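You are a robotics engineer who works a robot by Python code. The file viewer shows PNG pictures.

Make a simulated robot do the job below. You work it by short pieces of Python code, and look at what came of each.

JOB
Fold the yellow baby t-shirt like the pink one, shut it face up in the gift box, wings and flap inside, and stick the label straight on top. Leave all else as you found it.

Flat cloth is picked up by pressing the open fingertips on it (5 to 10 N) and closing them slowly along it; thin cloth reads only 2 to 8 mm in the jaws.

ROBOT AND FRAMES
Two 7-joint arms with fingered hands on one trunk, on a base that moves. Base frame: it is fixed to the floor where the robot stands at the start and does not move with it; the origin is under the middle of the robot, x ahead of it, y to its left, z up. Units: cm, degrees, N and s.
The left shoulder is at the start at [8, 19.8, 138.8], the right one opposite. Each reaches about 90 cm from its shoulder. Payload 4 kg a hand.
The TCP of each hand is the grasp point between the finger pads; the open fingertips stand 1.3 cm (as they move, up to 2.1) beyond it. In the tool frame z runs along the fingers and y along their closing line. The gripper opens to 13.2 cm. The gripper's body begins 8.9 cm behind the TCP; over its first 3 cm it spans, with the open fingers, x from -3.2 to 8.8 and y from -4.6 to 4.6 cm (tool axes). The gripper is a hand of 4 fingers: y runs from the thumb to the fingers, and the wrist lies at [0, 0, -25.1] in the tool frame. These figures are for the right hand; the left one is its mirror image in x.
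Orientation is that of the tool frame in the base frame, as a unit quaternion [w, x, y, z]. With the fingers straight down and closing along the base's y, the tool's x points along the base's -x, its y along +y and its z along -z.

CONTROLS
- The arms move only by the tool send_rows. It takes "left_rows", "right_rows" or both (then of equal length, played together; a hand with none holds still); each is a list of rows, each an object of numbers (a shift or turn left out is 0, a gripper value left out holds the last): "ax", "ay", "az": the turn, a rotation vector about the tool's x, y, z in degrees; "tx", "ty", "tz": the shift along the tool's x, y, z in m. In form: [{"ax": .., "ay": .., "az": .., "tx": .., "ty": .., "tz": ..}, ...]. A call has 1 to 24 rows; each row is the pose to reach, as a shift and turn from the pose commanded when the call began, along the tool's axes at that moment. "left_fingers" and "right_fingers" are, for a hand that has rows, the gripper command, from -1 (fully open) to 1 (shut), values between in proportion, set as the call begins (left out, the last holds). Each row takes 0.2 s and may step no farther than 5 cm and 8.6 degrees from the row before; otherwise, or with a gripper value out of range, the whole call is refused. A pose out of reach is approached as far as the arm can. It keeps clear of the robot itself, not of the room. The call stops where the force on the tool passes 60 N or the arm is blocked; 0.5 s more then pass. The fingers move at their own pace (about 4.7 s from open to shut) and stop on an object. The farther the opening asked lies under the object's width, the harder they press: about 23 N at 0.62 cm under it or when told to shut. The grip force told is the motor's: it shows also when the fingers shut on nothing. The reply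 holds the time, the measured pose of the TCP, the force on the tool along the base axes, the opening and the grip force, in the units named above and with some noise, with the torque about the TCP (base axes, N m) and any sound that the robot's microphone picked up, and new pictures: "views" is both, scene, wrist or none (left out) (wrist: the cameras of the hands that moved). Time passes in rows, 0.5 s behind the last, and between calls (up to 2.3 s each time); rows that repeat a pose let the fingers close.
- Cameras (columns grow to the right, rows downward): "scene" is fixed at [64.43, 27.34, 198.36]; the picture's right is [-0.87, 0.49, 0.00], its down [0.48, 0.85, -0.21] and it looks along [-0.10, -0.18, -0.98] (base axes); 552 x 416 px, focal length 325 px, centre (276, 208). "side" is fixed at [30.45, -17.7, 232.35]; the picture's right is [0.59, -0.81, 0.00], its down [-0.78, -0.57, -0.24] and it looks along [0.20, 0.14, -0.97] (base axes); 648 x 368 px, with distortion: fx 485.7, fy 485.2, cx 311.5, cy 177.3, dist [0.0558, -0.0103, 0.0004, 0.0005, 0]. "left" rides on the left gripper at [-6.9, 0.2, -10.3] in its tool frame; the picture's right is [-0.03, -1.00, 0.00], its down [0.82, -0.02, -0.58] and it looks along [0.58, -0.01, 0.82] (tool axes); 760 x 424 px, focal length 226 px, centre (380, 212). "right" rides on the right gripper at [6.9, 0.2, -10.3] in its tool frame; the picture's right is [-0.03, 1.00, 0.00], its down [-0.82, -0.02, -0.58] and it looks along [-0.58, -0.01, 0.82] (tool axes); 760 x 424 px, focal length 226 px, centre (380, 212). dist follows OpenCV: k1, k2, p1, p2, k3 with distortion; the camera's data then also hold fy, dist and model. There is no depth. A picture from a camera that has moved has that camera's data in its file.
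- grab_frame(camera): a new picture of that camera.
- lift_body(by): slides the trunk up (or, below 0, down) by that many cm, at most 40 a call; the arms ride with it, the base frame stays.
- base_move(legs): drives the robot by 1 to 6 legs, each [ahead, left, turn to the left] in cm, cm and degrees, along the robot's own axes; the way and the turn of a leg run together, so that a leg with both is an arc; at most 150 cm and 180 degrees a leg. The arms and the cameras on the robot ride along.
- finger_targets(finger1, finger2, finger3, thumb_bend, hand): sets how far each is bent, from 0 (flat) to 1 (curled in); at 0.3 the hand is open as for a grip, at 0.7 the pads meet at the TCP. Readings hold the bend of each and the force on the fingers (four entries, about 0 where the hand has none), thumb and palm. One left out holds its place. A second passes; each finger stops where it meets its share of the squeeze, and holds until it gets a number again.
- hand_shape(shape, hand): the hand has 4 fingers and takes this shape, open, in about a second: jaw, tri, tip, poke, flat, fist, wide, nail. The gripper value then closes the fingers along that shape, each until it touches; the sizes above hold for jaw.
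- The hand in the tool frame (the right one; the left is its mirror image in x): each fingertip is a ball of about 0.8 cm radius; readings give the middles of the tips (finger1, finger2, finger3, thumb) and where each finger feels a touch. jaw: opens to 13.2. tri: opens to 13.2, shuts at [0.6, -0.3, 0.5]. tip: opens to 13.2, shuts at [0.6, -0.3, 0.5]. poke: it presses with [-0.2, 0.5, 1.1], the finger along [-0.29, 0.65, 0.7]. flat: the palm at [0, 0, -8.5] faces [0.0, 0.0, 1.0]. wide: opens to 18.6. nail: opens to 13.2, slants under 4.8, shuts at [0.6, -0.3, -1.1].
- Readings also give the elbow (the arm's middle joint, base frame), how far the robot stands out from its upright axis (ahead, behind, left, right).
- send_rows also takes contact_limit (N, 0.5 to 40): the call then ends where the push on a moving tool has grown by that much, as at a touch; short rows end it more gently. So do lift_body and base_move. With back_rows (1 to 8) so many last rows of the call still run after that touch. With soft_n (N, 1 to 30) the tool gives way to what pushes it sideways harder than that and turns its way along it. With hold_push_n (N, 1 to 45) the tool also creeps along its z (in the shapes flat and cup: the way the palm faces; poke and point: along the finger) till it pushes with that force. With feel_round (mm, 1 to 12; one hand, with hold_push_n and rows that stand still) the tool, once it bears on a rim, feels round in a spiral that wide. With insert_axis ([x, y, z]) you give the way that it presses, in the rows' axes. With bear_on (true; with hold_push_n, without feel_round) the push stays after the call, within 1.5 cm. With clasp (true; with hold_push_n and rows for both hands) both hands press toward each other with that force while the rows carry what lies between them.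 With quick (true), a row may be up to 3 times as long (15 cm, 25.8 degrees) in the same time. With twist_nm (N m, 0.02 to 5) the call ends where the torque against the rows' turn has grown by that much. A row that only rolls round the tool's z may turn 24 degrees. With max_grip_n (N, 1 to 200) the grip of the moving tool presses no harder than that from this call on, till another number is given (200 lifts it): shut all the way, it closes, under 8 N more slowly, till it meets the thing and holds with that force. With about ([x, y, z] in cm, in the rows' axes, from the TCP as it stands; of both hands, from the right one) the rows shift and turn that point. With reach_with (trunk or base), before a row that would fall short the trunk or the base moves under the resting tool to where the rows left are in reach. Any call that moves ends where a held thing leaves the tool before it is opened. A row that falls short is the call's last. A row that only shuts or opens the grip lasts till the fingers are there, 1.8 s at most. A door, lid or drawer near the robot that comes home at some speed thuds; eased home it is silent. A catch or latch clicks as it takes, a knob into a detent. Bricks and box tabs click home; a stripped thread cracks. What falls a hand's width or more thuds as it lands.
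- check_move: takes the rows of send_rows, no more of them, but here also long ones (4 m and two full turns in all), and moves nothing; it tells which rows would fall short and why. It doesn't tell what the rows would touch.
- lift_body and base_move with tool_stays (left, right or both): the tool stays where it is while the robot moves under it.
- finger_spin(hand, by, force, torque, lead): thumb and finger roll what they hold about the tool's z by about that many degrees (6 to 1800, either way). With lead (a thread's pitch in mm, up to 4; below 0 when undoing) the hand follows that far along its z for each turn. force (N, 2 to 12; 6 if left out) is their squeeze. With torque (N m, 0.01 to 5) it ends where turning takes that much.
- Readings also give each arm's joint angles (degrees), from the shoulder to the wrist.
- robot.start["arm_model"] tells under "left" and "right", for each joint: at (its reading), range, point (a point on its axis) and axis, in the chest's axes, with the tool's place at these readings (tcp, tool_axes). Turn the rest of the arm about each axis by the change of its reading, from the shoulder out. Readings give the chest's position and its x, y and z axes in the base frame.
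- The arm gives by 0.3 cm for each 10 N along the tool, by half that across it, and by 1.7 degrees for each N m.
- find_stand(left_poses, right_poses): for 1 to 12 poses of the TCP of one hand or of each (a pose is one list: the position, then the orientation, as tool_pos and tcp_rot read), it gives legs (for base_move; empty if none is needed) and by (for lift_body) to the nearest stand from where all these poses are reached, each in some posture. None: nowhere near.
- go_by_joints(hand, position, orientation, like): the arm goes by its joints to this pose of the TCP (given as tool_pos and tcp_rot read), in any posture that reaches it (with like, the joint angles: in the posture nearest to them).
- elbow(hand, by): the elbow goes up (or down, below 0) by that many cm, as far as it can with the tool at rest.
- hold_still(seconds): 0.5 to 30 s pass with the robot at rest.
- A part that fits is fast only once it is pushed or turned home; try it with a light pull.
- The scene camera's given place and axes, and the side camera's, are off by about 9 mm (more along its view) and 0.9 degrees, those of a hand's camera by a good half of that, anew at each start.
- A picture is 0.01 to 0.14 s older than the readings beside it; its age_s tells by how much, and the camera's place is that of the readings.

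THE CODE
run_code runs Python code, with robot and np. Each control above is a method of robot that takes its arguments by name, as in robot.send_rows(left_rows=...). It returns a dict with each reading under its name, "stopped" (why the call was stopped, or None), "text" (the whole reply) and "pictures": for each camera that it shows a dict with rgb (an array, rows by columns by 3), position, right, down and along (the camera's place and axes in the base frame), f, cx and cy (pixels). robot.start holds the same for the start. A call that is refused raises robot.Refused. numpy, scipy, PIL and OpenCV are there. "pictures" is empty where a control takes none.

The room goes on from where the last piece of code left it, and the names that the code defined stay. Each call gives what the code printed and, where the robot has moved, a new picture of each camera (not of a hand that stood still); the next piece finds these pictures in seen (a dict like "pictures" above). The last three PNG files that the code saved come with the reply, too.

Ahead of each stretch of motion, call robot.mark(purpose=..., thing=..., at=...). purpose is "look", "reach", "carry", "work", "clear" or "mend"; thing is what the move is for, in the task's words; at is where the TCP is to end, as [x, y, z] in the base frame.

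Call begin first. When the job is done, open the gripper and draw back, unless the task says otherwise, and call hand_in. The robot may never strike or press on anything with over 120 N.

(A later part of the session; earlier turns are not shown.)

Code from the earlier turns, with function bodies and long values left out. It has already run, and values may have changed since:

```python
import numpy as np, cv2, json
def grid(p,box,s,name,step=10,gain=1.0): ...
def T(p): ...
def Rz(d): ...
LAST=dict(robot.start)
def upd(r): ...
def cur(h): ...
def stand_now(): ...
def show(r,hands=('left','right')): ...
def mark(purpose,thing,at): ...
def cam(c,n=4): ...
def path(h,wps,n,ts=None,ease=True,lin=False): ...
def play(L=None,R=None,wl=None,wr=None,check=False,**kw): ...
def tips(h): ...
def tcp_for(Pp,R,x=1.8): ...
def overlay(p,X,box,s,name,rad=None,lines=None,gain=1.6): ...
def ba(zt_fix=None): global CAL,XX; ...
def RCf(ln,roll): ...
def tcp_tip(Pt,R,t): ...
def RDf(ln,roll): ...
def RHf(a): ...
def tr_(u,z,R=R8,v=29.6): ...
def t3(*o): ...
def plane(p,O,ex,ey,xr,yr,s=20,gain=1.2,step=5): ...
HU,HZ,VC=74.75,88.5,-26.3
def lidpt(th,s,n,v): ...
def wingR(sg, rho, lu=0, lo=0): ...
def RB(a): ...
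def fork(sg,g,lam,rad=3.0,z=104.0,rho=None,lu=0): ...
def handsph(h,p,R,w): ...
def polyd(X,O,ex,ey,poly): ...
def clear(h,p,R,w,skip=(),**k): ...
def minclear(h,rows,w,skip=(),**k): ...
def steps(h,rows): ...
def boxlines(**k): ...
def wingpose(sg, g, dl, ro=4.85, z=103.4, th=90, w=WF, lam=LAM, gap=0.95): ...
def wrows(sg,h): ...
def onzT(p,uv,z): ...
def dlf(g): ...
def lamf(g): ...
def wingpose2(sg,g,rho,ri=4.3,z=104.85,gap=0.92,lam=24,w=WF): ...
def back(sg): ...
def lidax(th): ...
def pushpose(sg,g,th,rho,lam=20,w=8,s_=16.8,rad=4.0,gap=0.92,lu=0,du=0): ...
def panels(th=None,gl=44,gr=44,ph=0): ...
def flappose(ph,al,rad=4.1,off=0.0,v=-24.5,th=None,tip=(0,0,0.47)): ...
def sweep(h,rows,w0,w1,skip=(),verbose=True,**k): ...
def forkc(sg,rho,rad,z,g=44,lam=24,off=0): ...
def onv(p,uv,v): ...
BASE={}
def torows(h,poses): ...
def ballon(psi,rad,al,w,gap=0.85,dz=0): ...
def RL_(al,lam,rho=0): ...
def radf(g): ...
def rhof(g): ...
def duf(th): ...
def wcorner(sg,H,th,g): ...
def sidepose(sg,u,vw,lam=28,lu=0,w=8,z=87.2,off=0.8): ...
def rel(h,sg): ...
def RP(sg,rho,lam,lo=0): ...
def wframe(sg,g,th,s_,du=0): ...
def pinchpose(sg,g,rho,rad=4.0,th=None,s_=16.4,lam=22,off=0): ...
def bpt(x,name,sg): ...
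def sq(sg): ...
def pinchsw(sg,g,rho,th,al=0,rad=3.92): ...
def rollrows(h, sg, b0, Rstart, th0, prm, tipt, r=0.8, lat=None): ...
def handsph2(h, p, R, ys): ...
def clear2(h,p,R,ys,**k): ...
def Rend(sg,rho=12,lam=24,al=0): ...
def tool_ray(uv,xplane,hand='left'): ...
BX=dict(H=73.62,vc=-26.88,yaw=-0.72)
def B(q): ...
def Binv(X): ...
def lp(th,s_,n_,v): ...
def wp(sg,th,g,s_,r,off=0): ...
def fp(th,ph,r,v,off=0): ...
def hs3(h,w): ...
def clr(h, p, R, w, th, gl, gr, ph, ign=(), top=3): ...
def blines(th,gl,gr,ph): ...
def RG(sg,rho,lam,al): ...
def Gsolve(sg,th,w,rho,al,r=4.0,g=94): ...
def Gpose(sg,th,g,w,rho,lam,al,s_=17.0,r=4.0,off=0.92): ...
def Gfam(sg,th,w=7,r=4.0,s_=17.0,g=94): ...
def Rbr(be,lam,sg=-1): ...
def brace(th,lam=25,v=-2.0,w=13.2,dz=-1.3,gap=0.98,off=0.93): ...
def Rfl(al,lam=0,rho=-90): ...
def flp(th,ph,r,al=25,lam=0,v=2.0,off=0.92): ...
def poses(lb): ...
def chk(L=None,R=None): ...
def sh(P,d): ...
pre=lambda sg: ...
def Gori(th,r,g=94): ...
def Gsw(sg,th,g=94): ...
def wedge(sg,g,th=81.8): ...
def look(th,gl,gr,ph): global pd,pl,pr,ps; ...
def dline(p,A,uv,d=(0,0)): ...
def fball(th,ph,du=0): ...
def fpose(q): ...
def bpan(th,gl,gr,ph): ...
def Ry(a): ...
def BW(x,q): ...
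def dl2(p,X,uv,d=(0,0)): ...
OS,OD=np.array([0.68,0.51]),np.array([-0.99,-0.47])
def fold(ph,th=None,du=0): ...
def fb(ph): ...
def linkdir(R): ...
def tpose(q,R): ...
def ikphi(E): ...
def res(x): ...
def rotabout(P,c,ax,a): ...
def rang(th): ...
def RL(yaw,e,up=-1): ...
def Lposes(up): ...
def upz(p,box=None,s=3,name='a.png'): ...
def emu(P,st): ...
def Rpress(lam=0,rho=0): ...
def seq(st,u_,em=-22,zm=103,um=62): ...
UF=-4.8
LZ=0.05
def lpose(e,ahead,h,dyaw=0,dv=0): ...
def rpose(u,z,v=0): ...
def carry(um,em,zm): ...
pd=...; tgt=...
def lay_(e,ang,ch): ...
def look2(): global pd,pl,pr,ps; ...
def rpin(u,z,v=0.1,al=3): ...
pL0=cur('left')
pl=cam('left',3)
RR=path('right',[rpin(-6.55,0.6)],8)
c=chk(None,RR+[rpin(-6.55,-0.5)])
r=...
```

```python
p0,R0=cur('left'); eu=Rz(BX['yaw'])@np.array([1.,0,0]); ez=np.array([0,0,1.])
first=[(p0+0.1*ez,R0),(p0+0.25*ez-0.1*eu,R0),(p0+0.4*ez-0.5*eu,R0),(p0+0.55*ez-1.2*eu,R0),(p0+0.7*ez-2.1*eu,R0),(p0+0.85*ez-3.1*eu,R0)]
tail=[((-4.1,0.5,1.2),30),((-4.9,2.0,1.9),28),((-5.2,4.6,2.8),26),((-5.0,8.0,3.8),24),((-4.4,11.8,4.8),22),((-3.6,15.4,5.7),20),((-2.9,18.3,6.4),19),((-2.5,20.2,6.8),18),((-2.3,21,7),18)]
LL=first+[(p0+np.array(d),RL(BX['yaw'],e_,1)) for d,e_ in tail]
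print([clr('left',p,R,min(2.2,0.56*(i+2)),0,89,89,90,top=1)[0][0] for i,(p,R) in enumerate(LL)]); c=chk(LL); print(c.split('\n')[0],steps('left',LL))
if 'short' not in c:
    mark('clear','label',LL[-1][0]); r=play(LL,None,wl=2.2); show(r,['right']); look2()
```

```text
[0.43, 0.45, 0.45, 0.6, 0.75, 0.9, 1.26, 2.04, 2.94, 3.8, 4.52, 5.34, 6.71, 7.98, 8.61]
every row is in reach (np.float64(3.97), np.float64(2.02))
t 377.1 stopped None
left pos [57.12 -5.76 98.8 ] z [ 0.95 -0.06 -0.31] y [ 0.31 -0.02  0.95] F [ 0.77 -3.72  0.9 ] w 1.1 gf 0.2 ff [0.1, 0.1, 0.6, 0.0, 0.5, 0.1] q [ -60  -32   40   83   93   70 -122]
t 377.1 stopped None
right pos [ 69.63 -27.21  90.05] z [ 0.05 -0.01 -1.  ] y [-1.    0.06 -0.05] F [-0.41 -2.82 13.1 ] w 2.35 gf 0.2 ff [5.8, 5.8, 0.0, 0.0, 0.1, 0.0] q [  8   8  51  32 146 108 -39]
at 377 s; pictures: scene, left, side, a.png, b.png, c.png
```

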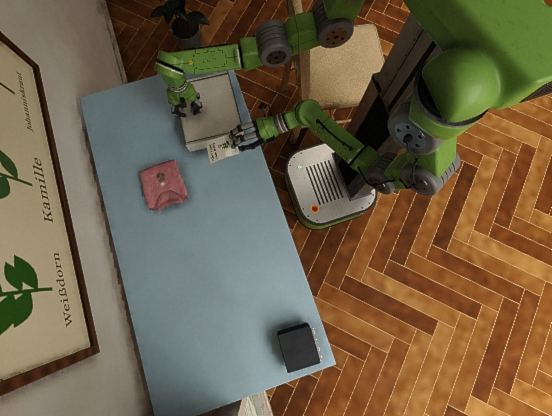

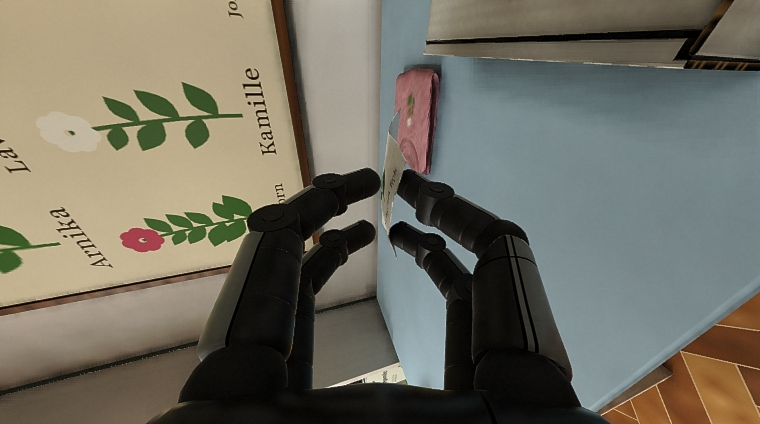

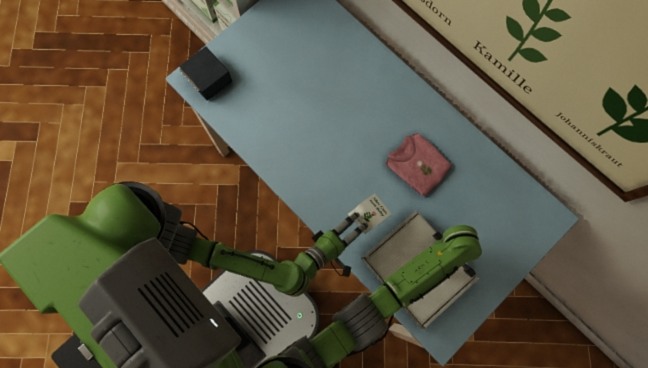

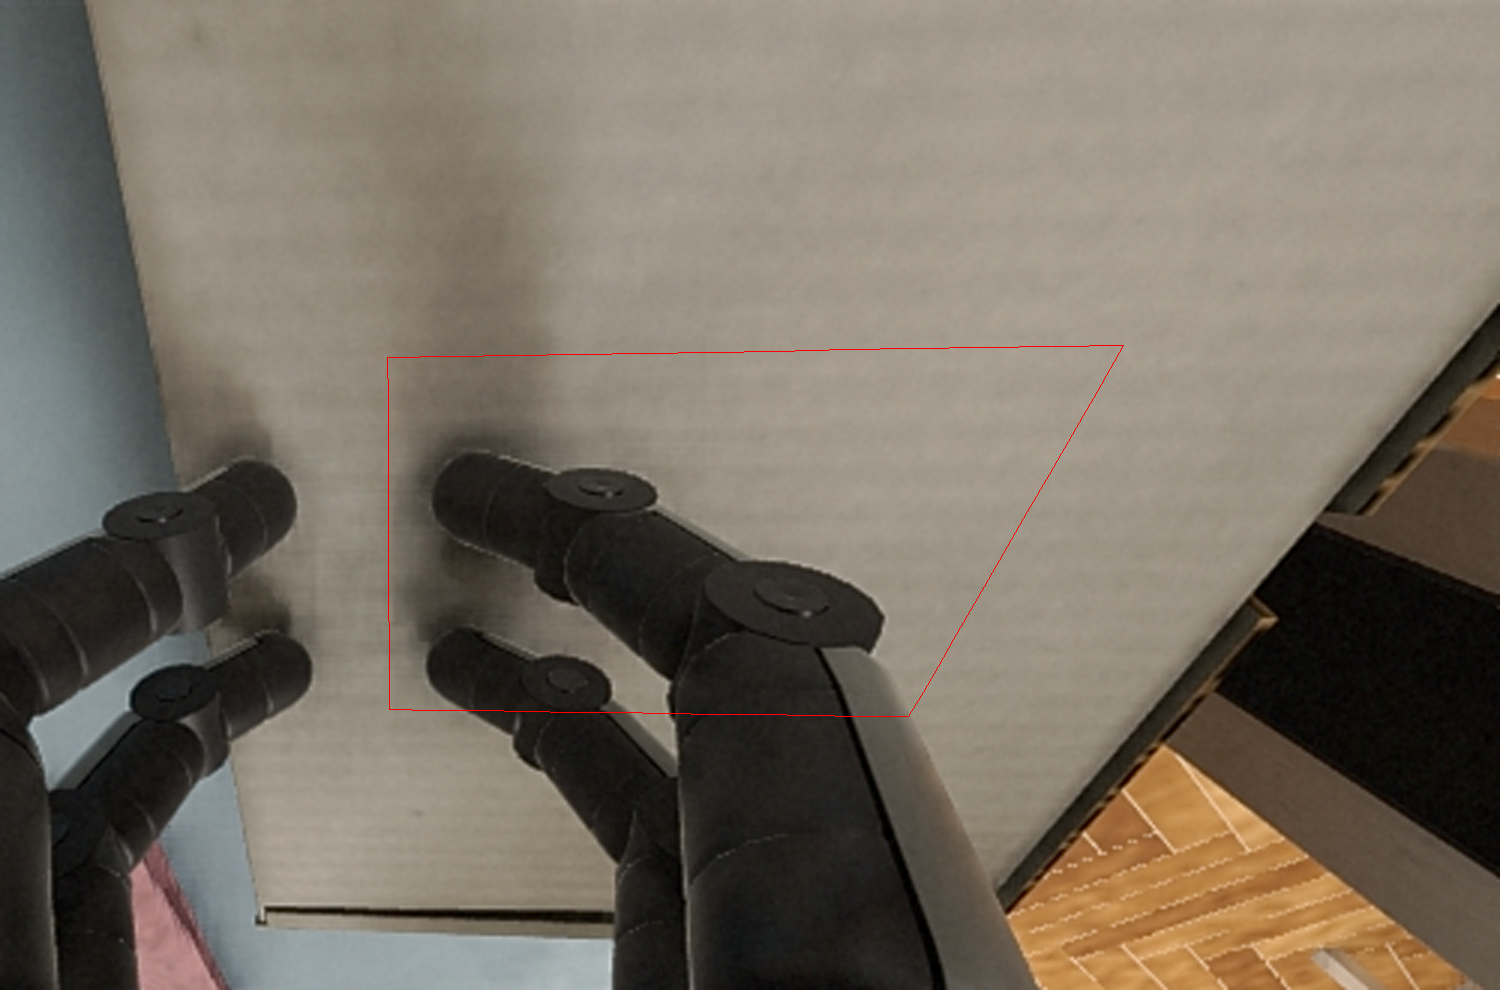

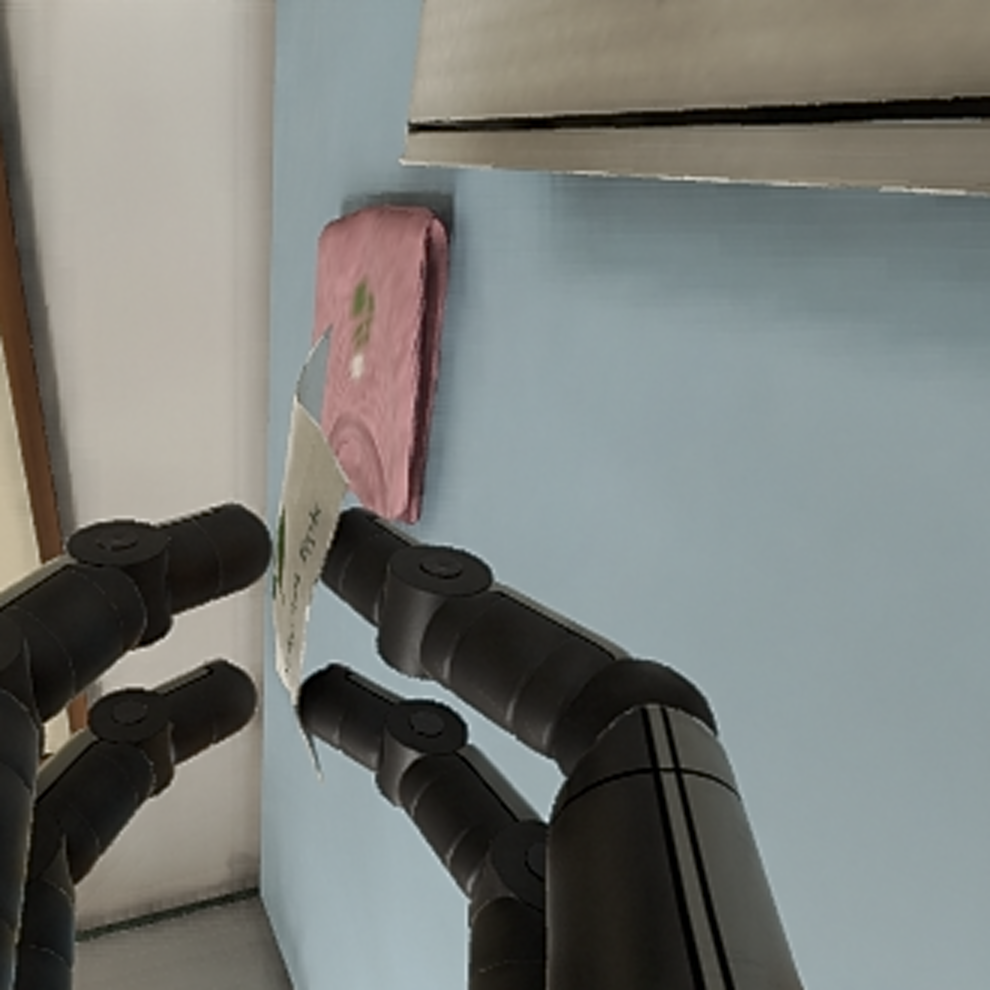

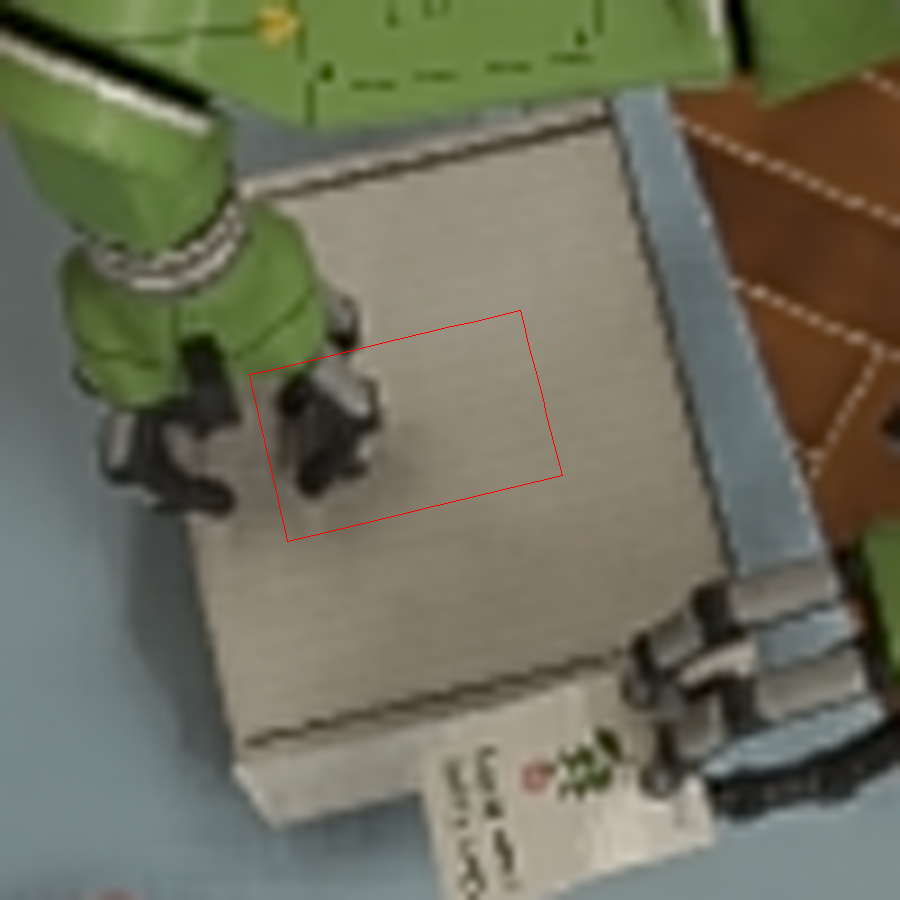

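```python
print(r['text'])
pl=cam('left',6); overlay(pl,tips('left'),(310,90,470,280),6,'a.png',0.8,None,1.3)
overlay(pd,None,(320,170,400,250),10,'b.png',None,None,1.5)
```

```text
time_s: 377.1
left_tool_pos: [55.2, -15.78, 98.8]
left_tcp_rot: [0.462, 0.637, 0.501, 0.362]
left_contact_force: [0.1, -3.8, 0.9]
left_wrist_torque: [0.33, 0.53, 0.31]
left_gripper_width: 1.1
left_gripper_force: 0.2
left_shape: jaw
left_bend: [0.7, 0.69, 0.67, 0.66]
left_finger forces: [0.1, 0.1, 0.6, 0.0, 0.5, 0.1]
left_fingertips: [[-1.74, 0.91, 0.39], [1.78, 1.01, 0.48], [1.77, -1.28, 0.49], [-1.85, -1.37, 0.49]]
left_touch: [-, -, [2.13, -0.74, 0.4], [-1.92, -0.68, 0.43]]
left_joint angles: [-60.4, -32.0, 40.3, 83.1, 93.0, 69.7, -122.1]
left_elbow: [21.9, 18.8, 109.6]
right_tool_pos: [63.71, -39.11, 90.05]
right_tcp_rot: [0.013, -0.617, 0.787, -0.023]
right_contact_force: [-0.9, -2.7, 13.1]
right_still pressing with: 12
right_wrist_torque: [0.03, 0.27, 0.25]
right_gripper_width: 2.35
right_gripper_force: 0.2
right_shape: jaw
right_bend: [0.63, 0.63, 0.63, 0.62]
right_finger forces: [5.8, 5.8, 0.0, 0.0, 0.1, 0.0]
right_fingertips: [[1.87, 1.85, 0.56], [-1.87, 1.97, 0.53], [-1.8, -1.89, 0.44], [1.81, -2.03, 0.44]]
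right_touch: [[1.71, 1.81, 1.47], [-2.0, 1.87, 1.36], -, -]
right_joint angles: [8.4, 8.0, 51.4, 32.4, 145.5, 107.7, -39.3]
right_elbow: [33.4, -28.8, 117.8]
left joints allow a turn about the tool's z of: [50.0, -300.0]
trunk travel left (down, up): [-81.2, 2.8]
robot x, y, heading: [11.2, -1.92, -10.6]
stands out: [64.0, 28.0, 36.0, 37.0]
chest position: [11.49, -1.99, 139.89]
chest axes: [[0.9839, -0.1787, -0.0002], [0.1787, 0.9839, 0.0002], [0.0002, -0.0002, 1.0]]
stops so far: 2
at 377 s; pictures: a.png, b.png
```

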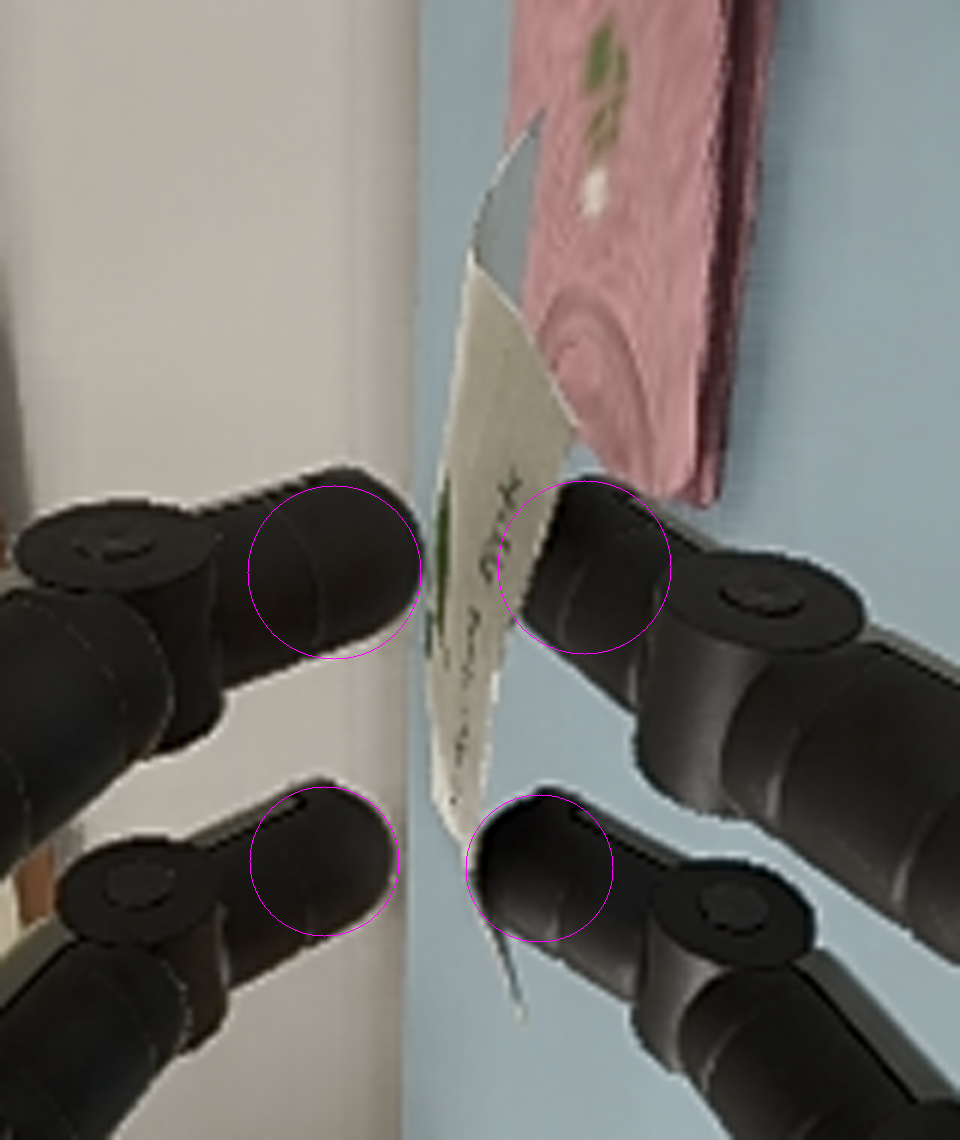

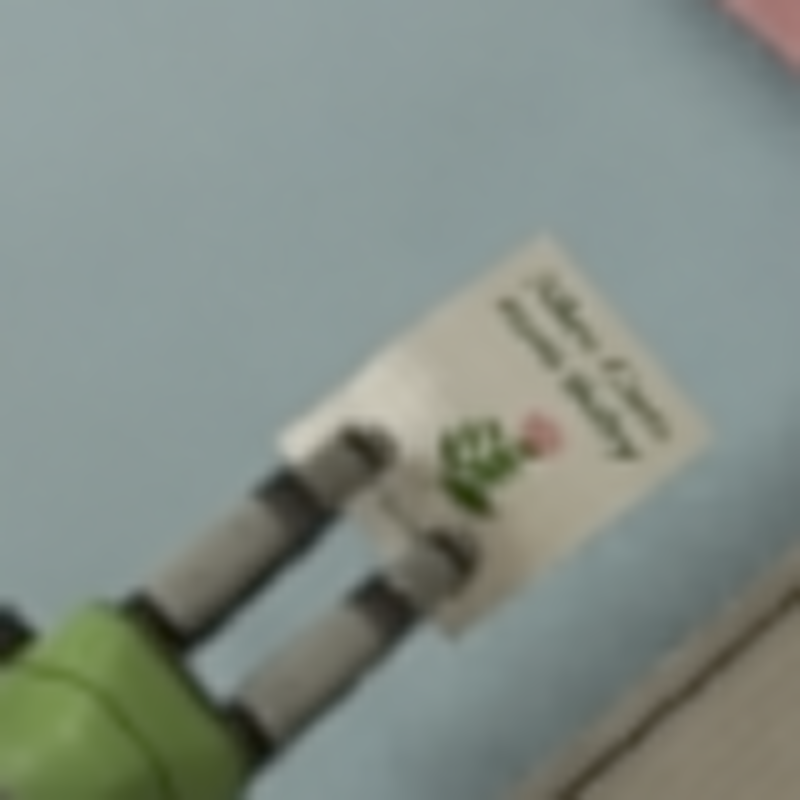

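```python
import inspect
pl=cam('left',4); pr=cam('right',4); pd=cam('side',4); ps=cam('scene',6)
upz(pl,None,2,'a.png'); upz(pr,None,2,'b.png'); upz(pd,None,2,'c.png')
for k,v in LAST.items():
    if k!='text': print(k,v)
print(UF,LZ,HZ,OS,OD,CAL)
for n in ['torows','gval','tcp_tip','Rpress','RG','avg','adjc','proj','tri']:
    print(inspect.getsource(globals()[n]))
```

```text
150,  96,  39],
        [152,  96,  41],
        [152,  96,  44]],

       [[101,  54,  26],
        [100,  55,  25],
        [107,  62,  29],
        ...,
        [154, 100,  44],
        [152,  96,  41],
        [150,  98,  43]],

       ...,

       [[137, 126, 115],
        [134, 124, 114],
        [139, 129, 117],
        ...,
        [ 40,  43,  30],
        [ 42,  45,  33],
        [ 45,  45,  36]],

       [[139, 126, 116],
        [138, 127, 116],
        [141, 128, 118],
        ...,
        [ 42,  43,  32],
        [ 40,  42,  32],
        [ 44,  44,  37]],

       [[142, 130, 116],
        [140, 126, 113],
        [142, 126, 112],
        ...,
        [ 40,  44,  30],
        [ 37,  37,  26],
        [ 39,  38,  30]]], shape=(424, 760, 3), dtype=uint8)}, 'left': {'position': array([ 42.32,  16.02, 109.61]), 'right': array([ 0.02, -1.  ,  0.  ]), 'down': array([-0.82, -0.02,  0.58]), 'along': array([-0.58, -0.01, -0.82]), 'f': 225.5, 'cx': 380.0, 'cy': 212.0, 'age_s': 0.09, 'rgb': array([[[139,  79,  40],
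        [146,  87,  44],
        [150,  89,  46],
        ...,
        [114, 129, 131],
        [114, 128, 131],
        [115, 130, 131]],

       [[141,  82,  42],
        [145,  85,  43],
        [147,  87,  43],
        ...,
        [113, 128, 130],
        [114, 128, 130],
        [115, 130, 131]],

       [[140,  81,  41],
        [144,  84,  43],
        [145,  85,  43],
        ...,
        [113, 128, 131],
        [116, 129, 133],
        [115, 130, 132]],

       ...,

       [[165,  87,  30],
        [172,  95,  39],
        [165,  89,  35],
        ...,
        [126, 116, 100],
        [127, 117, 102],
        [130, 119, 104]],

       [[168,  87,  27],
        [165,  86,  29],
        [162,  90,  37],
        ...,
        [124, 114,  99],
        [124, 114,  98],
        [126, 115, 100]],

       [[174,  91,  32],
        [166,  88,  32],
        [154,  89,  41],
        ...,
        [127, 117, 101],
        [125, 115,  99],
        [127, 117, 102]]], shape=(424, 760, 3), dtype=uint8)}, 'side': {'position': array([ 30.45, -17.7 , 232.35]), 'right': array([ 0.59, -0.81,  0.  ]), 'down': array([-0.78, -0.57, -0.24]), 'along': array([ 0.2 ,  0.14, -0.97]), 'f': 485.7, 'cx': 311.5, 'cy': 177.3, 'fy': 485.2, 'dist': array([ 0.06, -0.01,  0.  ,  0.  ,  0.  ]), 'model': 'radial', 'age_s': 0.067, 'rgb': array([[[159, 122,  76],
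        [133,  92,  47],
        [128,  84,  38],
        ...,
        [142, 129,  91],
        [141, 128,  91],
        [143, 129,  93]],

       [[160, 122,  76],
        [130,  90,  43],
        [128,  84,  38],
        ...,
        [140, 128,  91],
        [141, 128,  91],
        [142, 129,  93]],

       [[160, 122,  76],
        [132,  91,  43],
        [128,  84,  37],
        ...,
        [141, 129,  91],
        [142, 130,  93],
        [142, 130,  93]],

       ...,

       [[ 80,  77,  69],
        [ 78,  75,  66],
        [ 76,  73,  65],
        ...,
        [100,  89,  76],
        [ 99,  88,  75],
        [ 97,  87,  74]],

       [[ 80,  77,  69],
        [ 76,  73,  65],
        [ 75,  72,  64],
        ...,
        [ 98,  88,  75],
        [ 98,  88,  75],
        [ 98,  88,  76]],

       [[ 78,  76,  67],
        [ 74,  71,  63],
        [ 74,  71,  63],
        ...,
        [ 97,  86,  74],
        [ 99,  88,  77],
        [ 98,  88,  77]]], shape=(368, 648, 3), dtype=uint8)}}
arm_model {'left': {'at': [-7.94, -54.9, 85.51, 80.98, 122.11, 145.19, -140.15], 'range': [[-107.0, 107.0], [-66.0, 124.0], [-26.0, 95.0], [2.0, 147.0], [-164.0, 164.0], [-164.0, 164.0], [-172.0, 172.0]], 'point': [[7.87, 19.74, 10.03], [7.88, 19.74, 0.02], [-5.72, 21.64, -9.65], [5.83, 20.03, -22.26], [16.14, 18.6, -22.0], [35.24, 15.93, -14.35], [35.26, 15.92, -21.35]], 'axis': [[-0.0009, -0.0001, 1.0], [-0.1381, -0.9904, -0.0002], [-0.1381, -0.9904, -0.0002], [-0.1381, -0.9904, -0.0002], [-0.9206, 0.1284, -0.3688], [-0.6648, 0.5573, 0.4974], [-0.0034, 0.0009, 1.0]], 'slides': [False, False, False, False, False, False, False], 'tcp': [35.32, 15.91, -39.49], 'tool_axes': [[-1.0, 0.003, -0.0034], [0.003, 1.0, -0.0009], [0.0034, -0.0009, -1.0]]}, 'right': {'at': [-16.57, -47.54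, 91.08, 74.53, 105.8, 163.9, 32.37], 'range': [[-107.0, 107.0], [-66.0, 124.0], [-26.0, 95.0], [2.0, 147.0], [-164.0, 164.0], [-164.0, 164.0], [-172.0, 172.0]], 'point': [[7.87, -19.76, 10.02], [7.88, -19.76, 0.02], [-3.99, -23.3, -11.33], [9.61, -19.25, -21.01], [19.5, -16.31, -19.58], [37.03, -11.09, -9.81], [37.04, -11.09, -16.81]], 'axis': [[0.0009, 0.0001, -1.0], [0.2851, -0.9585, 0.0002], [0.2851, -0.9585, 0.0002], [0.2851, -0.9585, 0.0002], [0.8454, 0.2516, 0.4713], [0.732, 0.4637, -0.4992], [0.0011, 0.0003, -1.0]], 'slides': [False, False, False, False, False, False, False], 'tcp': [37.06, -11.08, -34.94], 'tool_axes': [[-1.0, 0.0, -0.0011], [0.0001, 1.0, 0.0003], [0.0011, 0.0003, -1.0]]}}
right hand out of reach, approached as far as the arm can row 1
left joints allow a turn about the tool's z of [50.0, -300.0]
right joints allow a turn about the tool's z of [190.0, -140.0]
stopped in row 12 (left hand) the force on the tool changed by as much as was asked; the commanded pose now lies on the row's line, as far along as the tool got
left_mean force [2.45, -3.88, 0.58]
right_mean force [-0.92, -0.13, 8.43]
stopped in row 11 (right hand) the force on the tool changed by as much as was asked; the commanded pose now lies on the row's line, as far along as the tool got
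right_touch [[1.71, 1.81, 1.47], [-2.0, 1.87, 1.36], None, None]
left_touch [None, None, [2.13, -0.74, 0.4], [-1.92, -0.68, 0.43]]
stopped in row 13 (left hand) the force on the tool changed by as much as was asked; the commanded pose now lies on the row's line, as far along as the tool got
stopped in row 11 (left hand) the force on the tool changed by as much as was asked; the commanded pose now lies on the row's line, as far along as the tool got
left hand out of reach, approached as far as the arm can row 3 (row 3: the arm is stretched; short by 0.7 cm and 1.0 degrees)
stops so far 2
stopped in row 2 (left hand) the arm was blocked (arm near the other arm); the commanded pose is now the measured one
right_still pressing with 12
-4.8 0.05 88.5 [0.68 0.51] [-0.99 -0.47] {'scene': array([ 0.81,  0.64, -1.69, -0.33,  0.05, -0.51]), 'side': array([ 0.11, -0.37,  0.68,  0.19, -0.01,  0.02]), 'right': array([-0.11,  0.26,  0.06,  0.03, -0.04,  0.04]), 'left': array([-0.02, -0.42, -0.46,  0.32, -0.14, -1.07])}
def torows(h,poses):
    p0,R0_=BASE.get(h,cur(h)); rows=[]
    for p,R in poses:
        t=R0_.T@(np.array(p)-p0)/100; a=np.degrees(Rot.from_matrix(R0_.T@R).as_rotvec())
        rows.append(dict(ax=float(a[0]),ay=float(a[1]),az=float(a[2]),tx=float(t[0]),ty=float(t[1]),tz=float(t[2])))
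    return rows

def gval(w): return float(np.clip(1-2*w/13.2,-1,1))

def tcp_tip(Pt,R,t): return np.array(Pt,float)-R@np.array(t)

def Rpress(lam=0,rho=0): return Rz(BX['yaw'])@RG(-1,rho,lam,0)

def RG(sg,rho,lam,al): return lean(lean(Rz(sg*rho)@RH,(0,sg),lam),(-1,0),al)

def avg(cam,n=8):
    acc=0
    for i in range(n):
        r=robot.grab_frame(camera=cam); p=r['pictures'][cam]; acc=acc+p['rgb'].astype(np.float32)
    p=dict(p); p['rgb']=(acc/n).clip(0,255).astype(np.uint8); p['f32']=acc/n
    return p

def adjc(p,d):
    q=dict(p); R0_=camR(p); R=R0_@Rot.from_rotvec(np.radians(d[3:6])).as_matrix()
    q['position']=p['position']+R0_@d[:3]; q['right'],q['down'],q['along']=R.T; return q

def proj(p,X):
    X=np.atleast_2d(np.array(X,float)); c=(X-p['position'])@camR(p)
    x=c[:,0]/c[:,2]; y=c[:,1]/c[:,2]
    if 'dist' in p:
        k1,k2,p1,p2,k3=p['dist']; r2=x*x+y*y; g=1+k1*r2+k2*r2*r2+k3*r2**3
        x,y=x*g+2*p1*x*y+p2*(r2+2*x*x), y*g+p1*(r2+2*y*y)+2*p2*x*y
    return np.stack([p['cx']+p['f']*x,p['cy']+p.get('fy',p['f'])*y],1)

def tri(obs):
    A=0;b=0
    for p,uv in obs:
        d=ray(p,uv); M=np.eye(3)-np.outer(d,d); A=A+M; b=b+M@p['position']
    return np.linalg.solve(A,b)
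at 377 s; pictures: a.png, b.png, c.png
```

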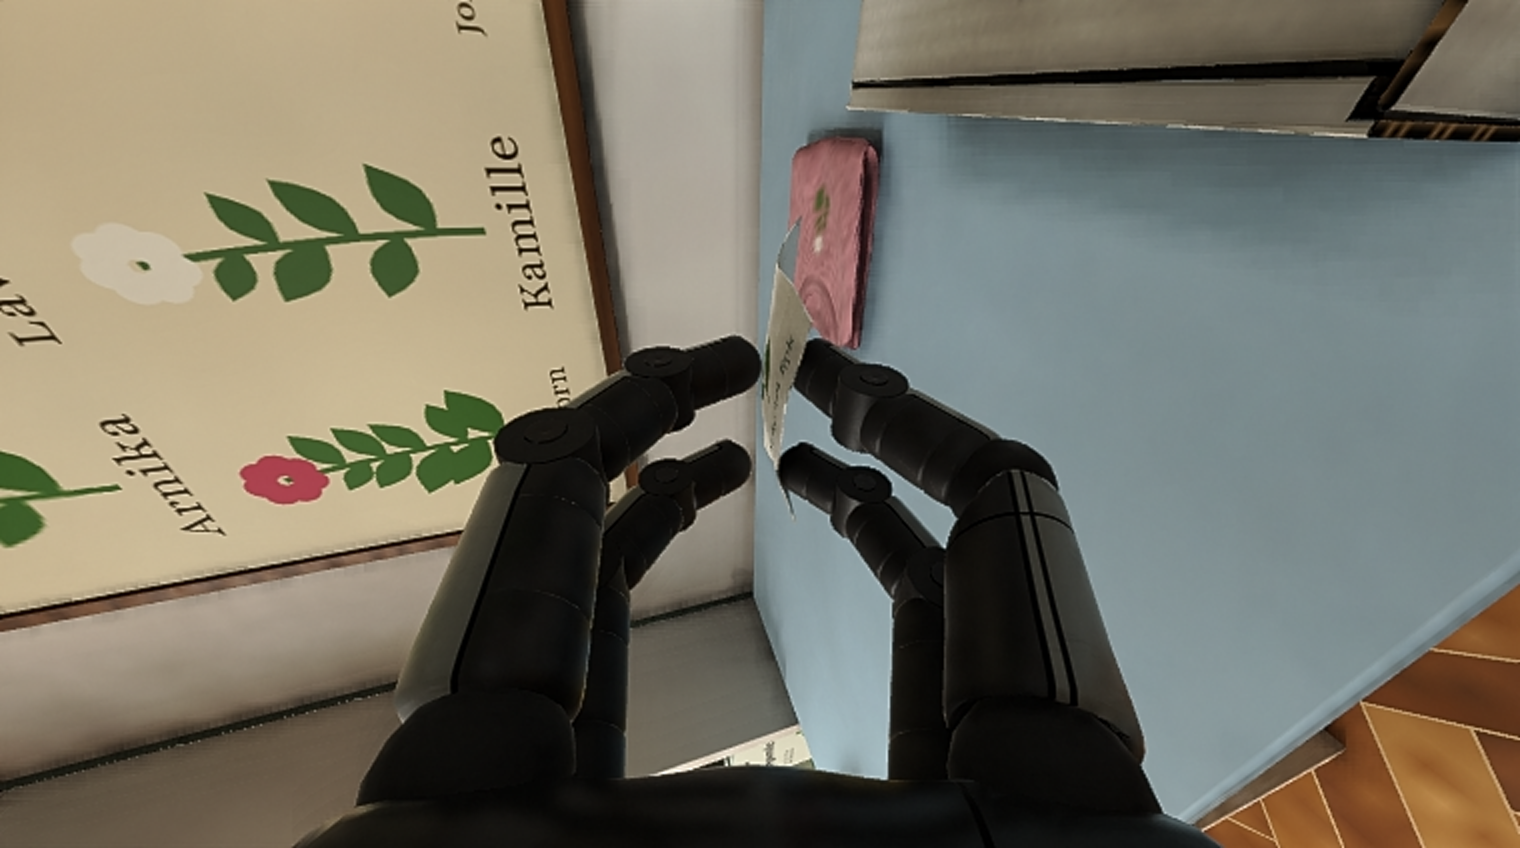

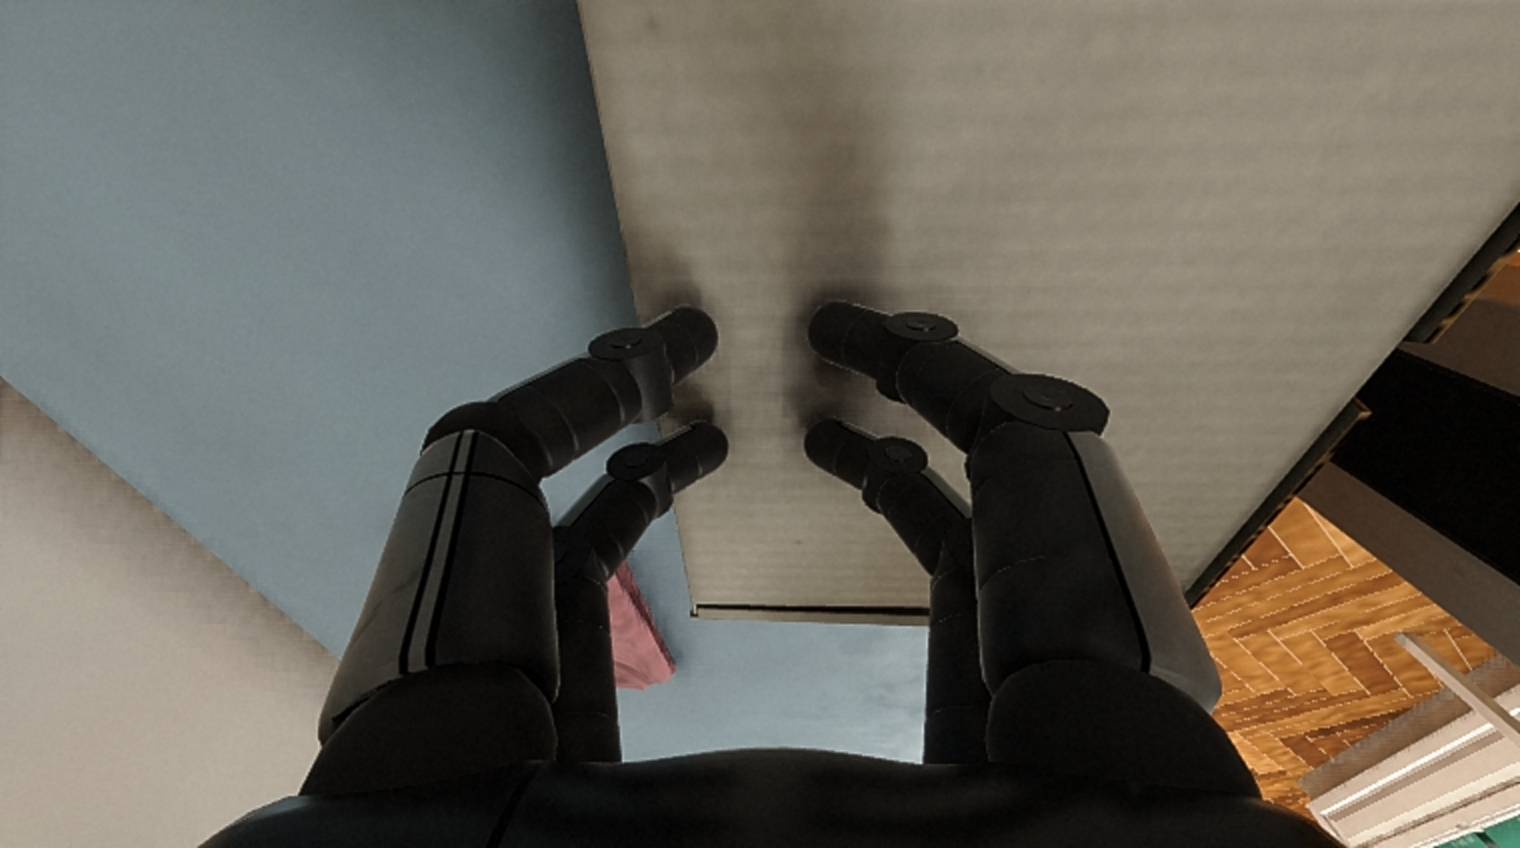

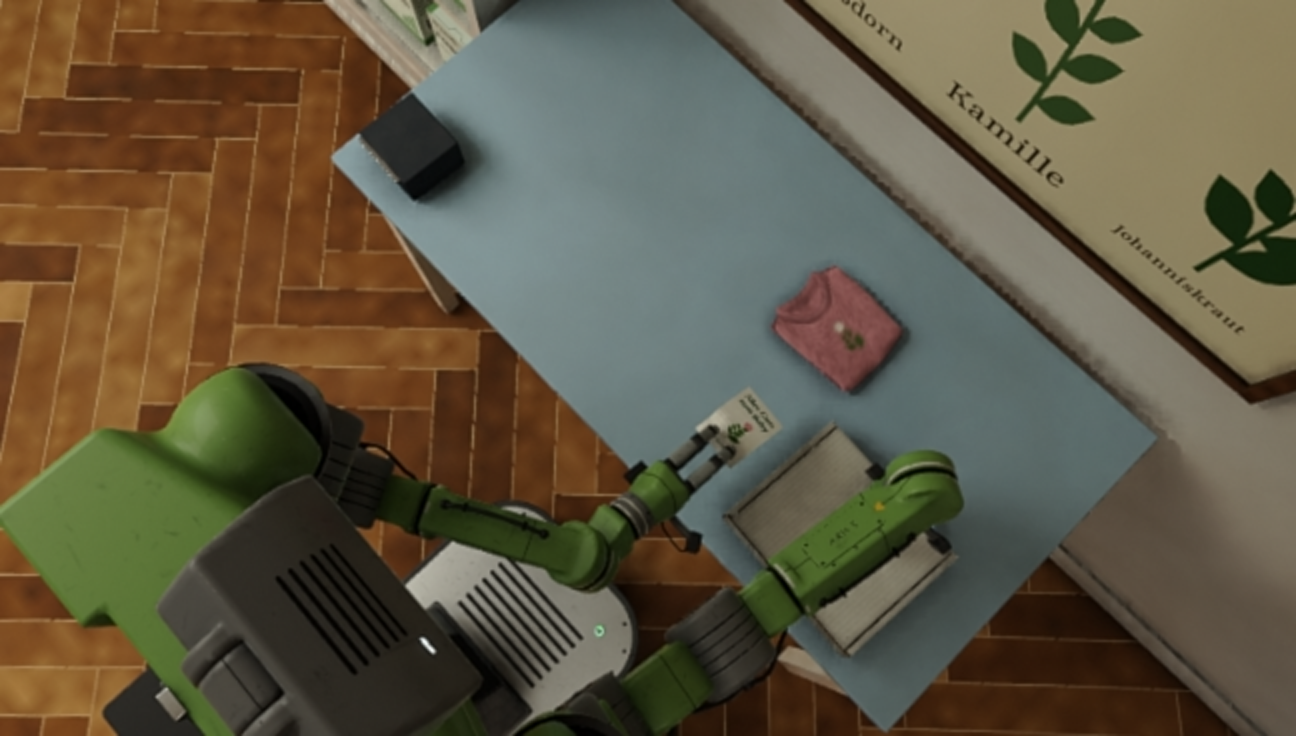

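```python
print(LAST['text'])
grid(pl,(340,80,470,280),6,'a.png',10,1.2)
grid(pd,(320,170,500,350),6,'b.png',10,1.2)
grid(ps,(150,50,330,200),6,'c.png',10,1.2)
```

```text
time_s: 377.1
left_tool_pos: [55.2, -15.78, 98.8]
left_tcp_rot: [0.462, 0.637, 0.501, 0.362]
left_contact_force: [0.1, -3.8, 0.9]
left_wrist_torque: [0.33, 0.53, 0.31]
left_gripper_width: 1.1
left_gripper_force: 0.2
left_shape: jaw
left_bend: [0.7, 0.69, 0.67, 0.66]
left_finger forces: [0.1, 0.1, 0.6, 0.0, 0.5, 0.1]
left_fingertips: [[-1.74, 0.91, 0.39], [1.78, 1.01, 0.48], [1.77, -1.28, 0.49], [-1.85, -1.37, 0.49]]
left_touch: [-, -, [2.13, -0.74, 0.4], [-1.92, -0.68, 0.43]]
left_joint angles: [-60.4, -32.0, 40.3, 83.1, 93.0, 69.7, -122.1]
left_elbow: [21.9, 18.8, 109.6]
right_tool_pos: [63.71, -39.11, 90.05]
right_tcp_rot: [0.013, -0.617, 0.787, -0.023]
right_contact_force: [-0.9, -2.7, 13.1]
right_still pressing with: 12
right_wrist_torque: [0.03, 0.27, 0.25]
right_gripper_width: 2.35
right_gripper_force: 0.2
right_shape: jaw
right_bend: [0.63, 0.63, 0.63, 0.62]
right_finger forces: [5.8, 5.8, 0.0, 0.0, 0.1, 0.0]
right_fingertips: [[1.87, 1.85, 0.56], [-1.87, 1.97, 0.53], [-1.8, -1.89, 0.44], [1.81, -2.03, 0.44]]
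right_touch: [[1.71, 1.81, 1.47], [-2.0, 1.87, 1.36], -, -]
right_joint angles: [8.4, 8.0, 51.4, 32.4, 145.5, 107.7, -39.3]
right_elbow: [33.4, -28.8, 117.8]
left joints allow a turn about the tool's z of: [50.0, -300.0]
trunk travel left (down, up): [-81.2, 2.8]
robot x, y, heading: [11.2, -1.92, -10.6]
stands out: [64.0, 28.0, 36.0, 37.0]
chest position: [11.49, -1.99, 139.89]
chest axes: [[0.9839, -0.1787, -0.0002], [0.1787, 0.9839, 0.0002], [0.0002, -0.0002, 1.0]]
stops so far: 2
at 377 s; pictures: a.png, b.png, c.png
```

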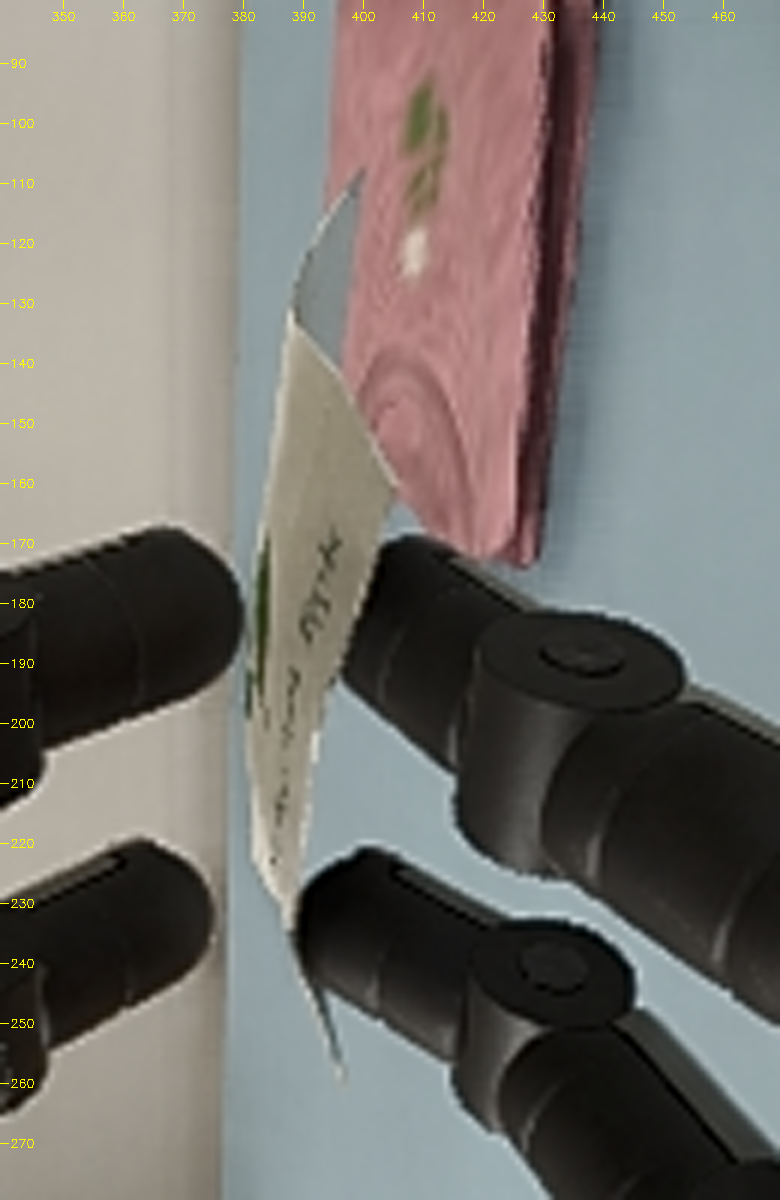

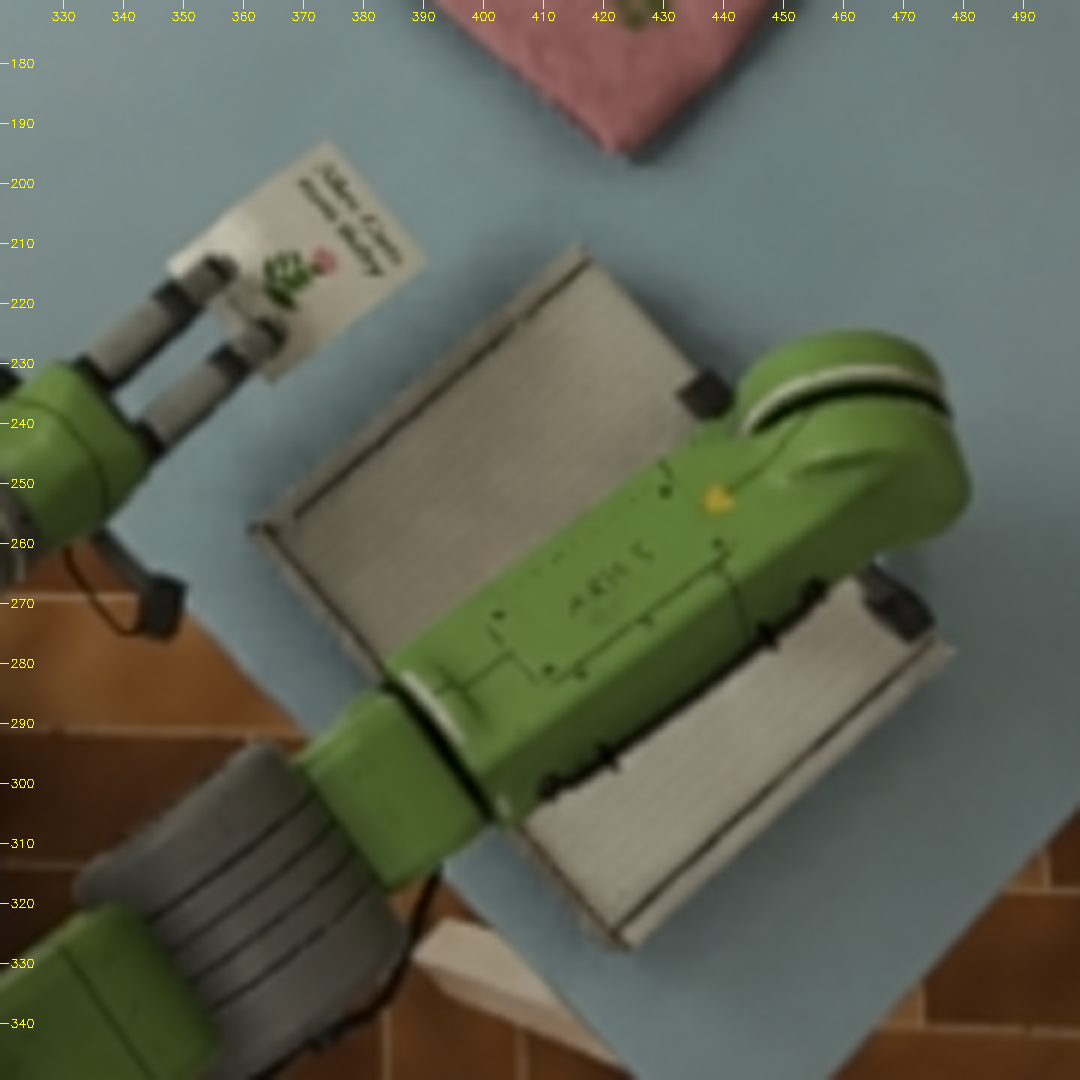

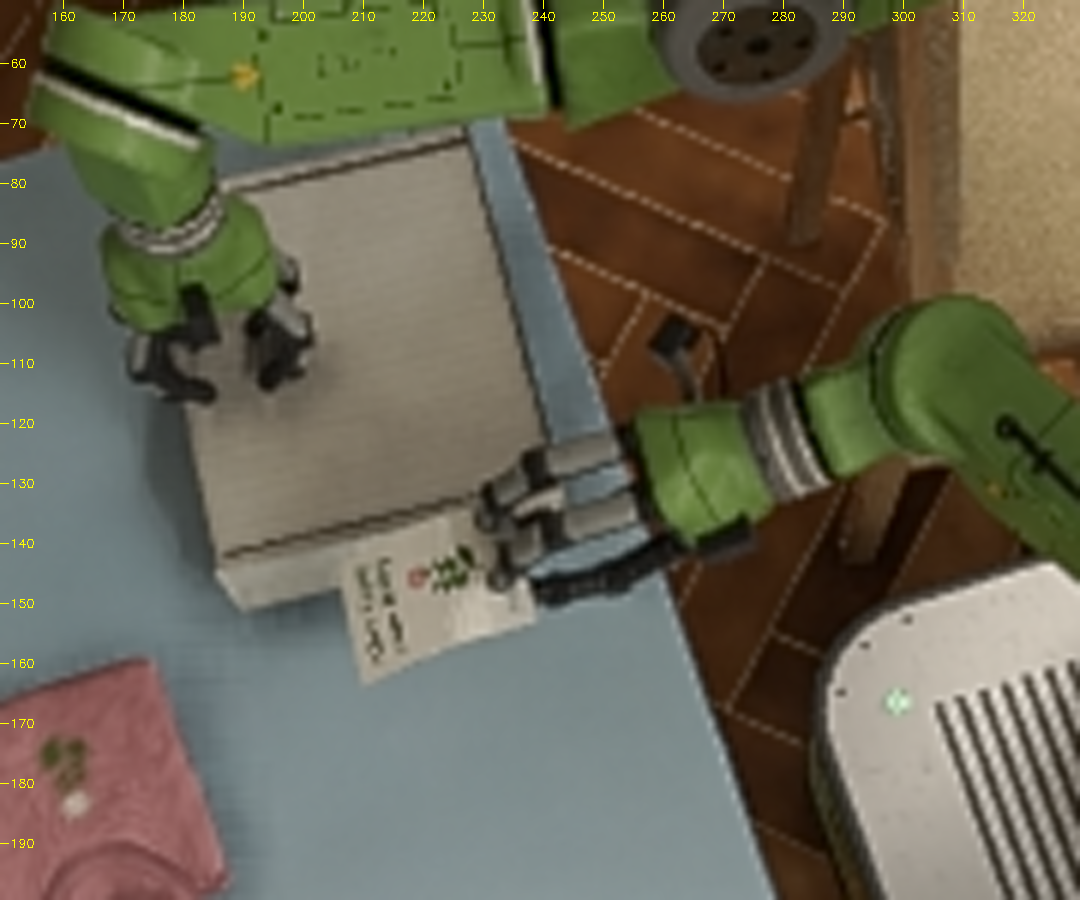

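```python
pd=cam('side',10); ps=cam('scene',10); pr=cam('right',6); pl=cam('left',6)
grid(pd,(340,185,400,240),16,'a.png',5,1.2); grid(ps,(200,125,245,170),20,'b.png',5,1.2)
pP,RP=cur('left')
def tray(uv,xp):
    o=RP.T@(T(pl['position'])-pP); d=RP.T@(T(pl['along'])+T(pl['right'])*(uv[0]-pl['cx'])/pl['f']+T(pl['down'])*(uv[1]-pl['cy'])/pl['f'])
    return np.round(o+d*(xp-o[0])/d[0],2)
for uv in((405.8,161),(388,131.5),(392,119.5),(400.3,107)): print(uv,tray(uv,-3.85))
for uv in((388,234.5),(381.7,222),(396.5,260)): print(uv,tray(uv,3.85))
grid(pr,(270,0,760,330),3,'c.png',20,1.2)
```

```text
(405.8, 161) [-3.85 -0.94 -1.13]
(388, 131.5) [-3.85 -0.23  3.41]
(392, 119.5) [-3.85 -0.57  6.56]
(400.3, 107) [-3.85 -1.47 11.52]
(388, 234.5) [ 3.85 -0.68  2.91]
(381.7, 222) [ 3.85 -0.18  4.49]
(396.5, 260) [ 3.85 -1.22  0.27]
at 377 s; pictures: a.png, b.png, c.png
```

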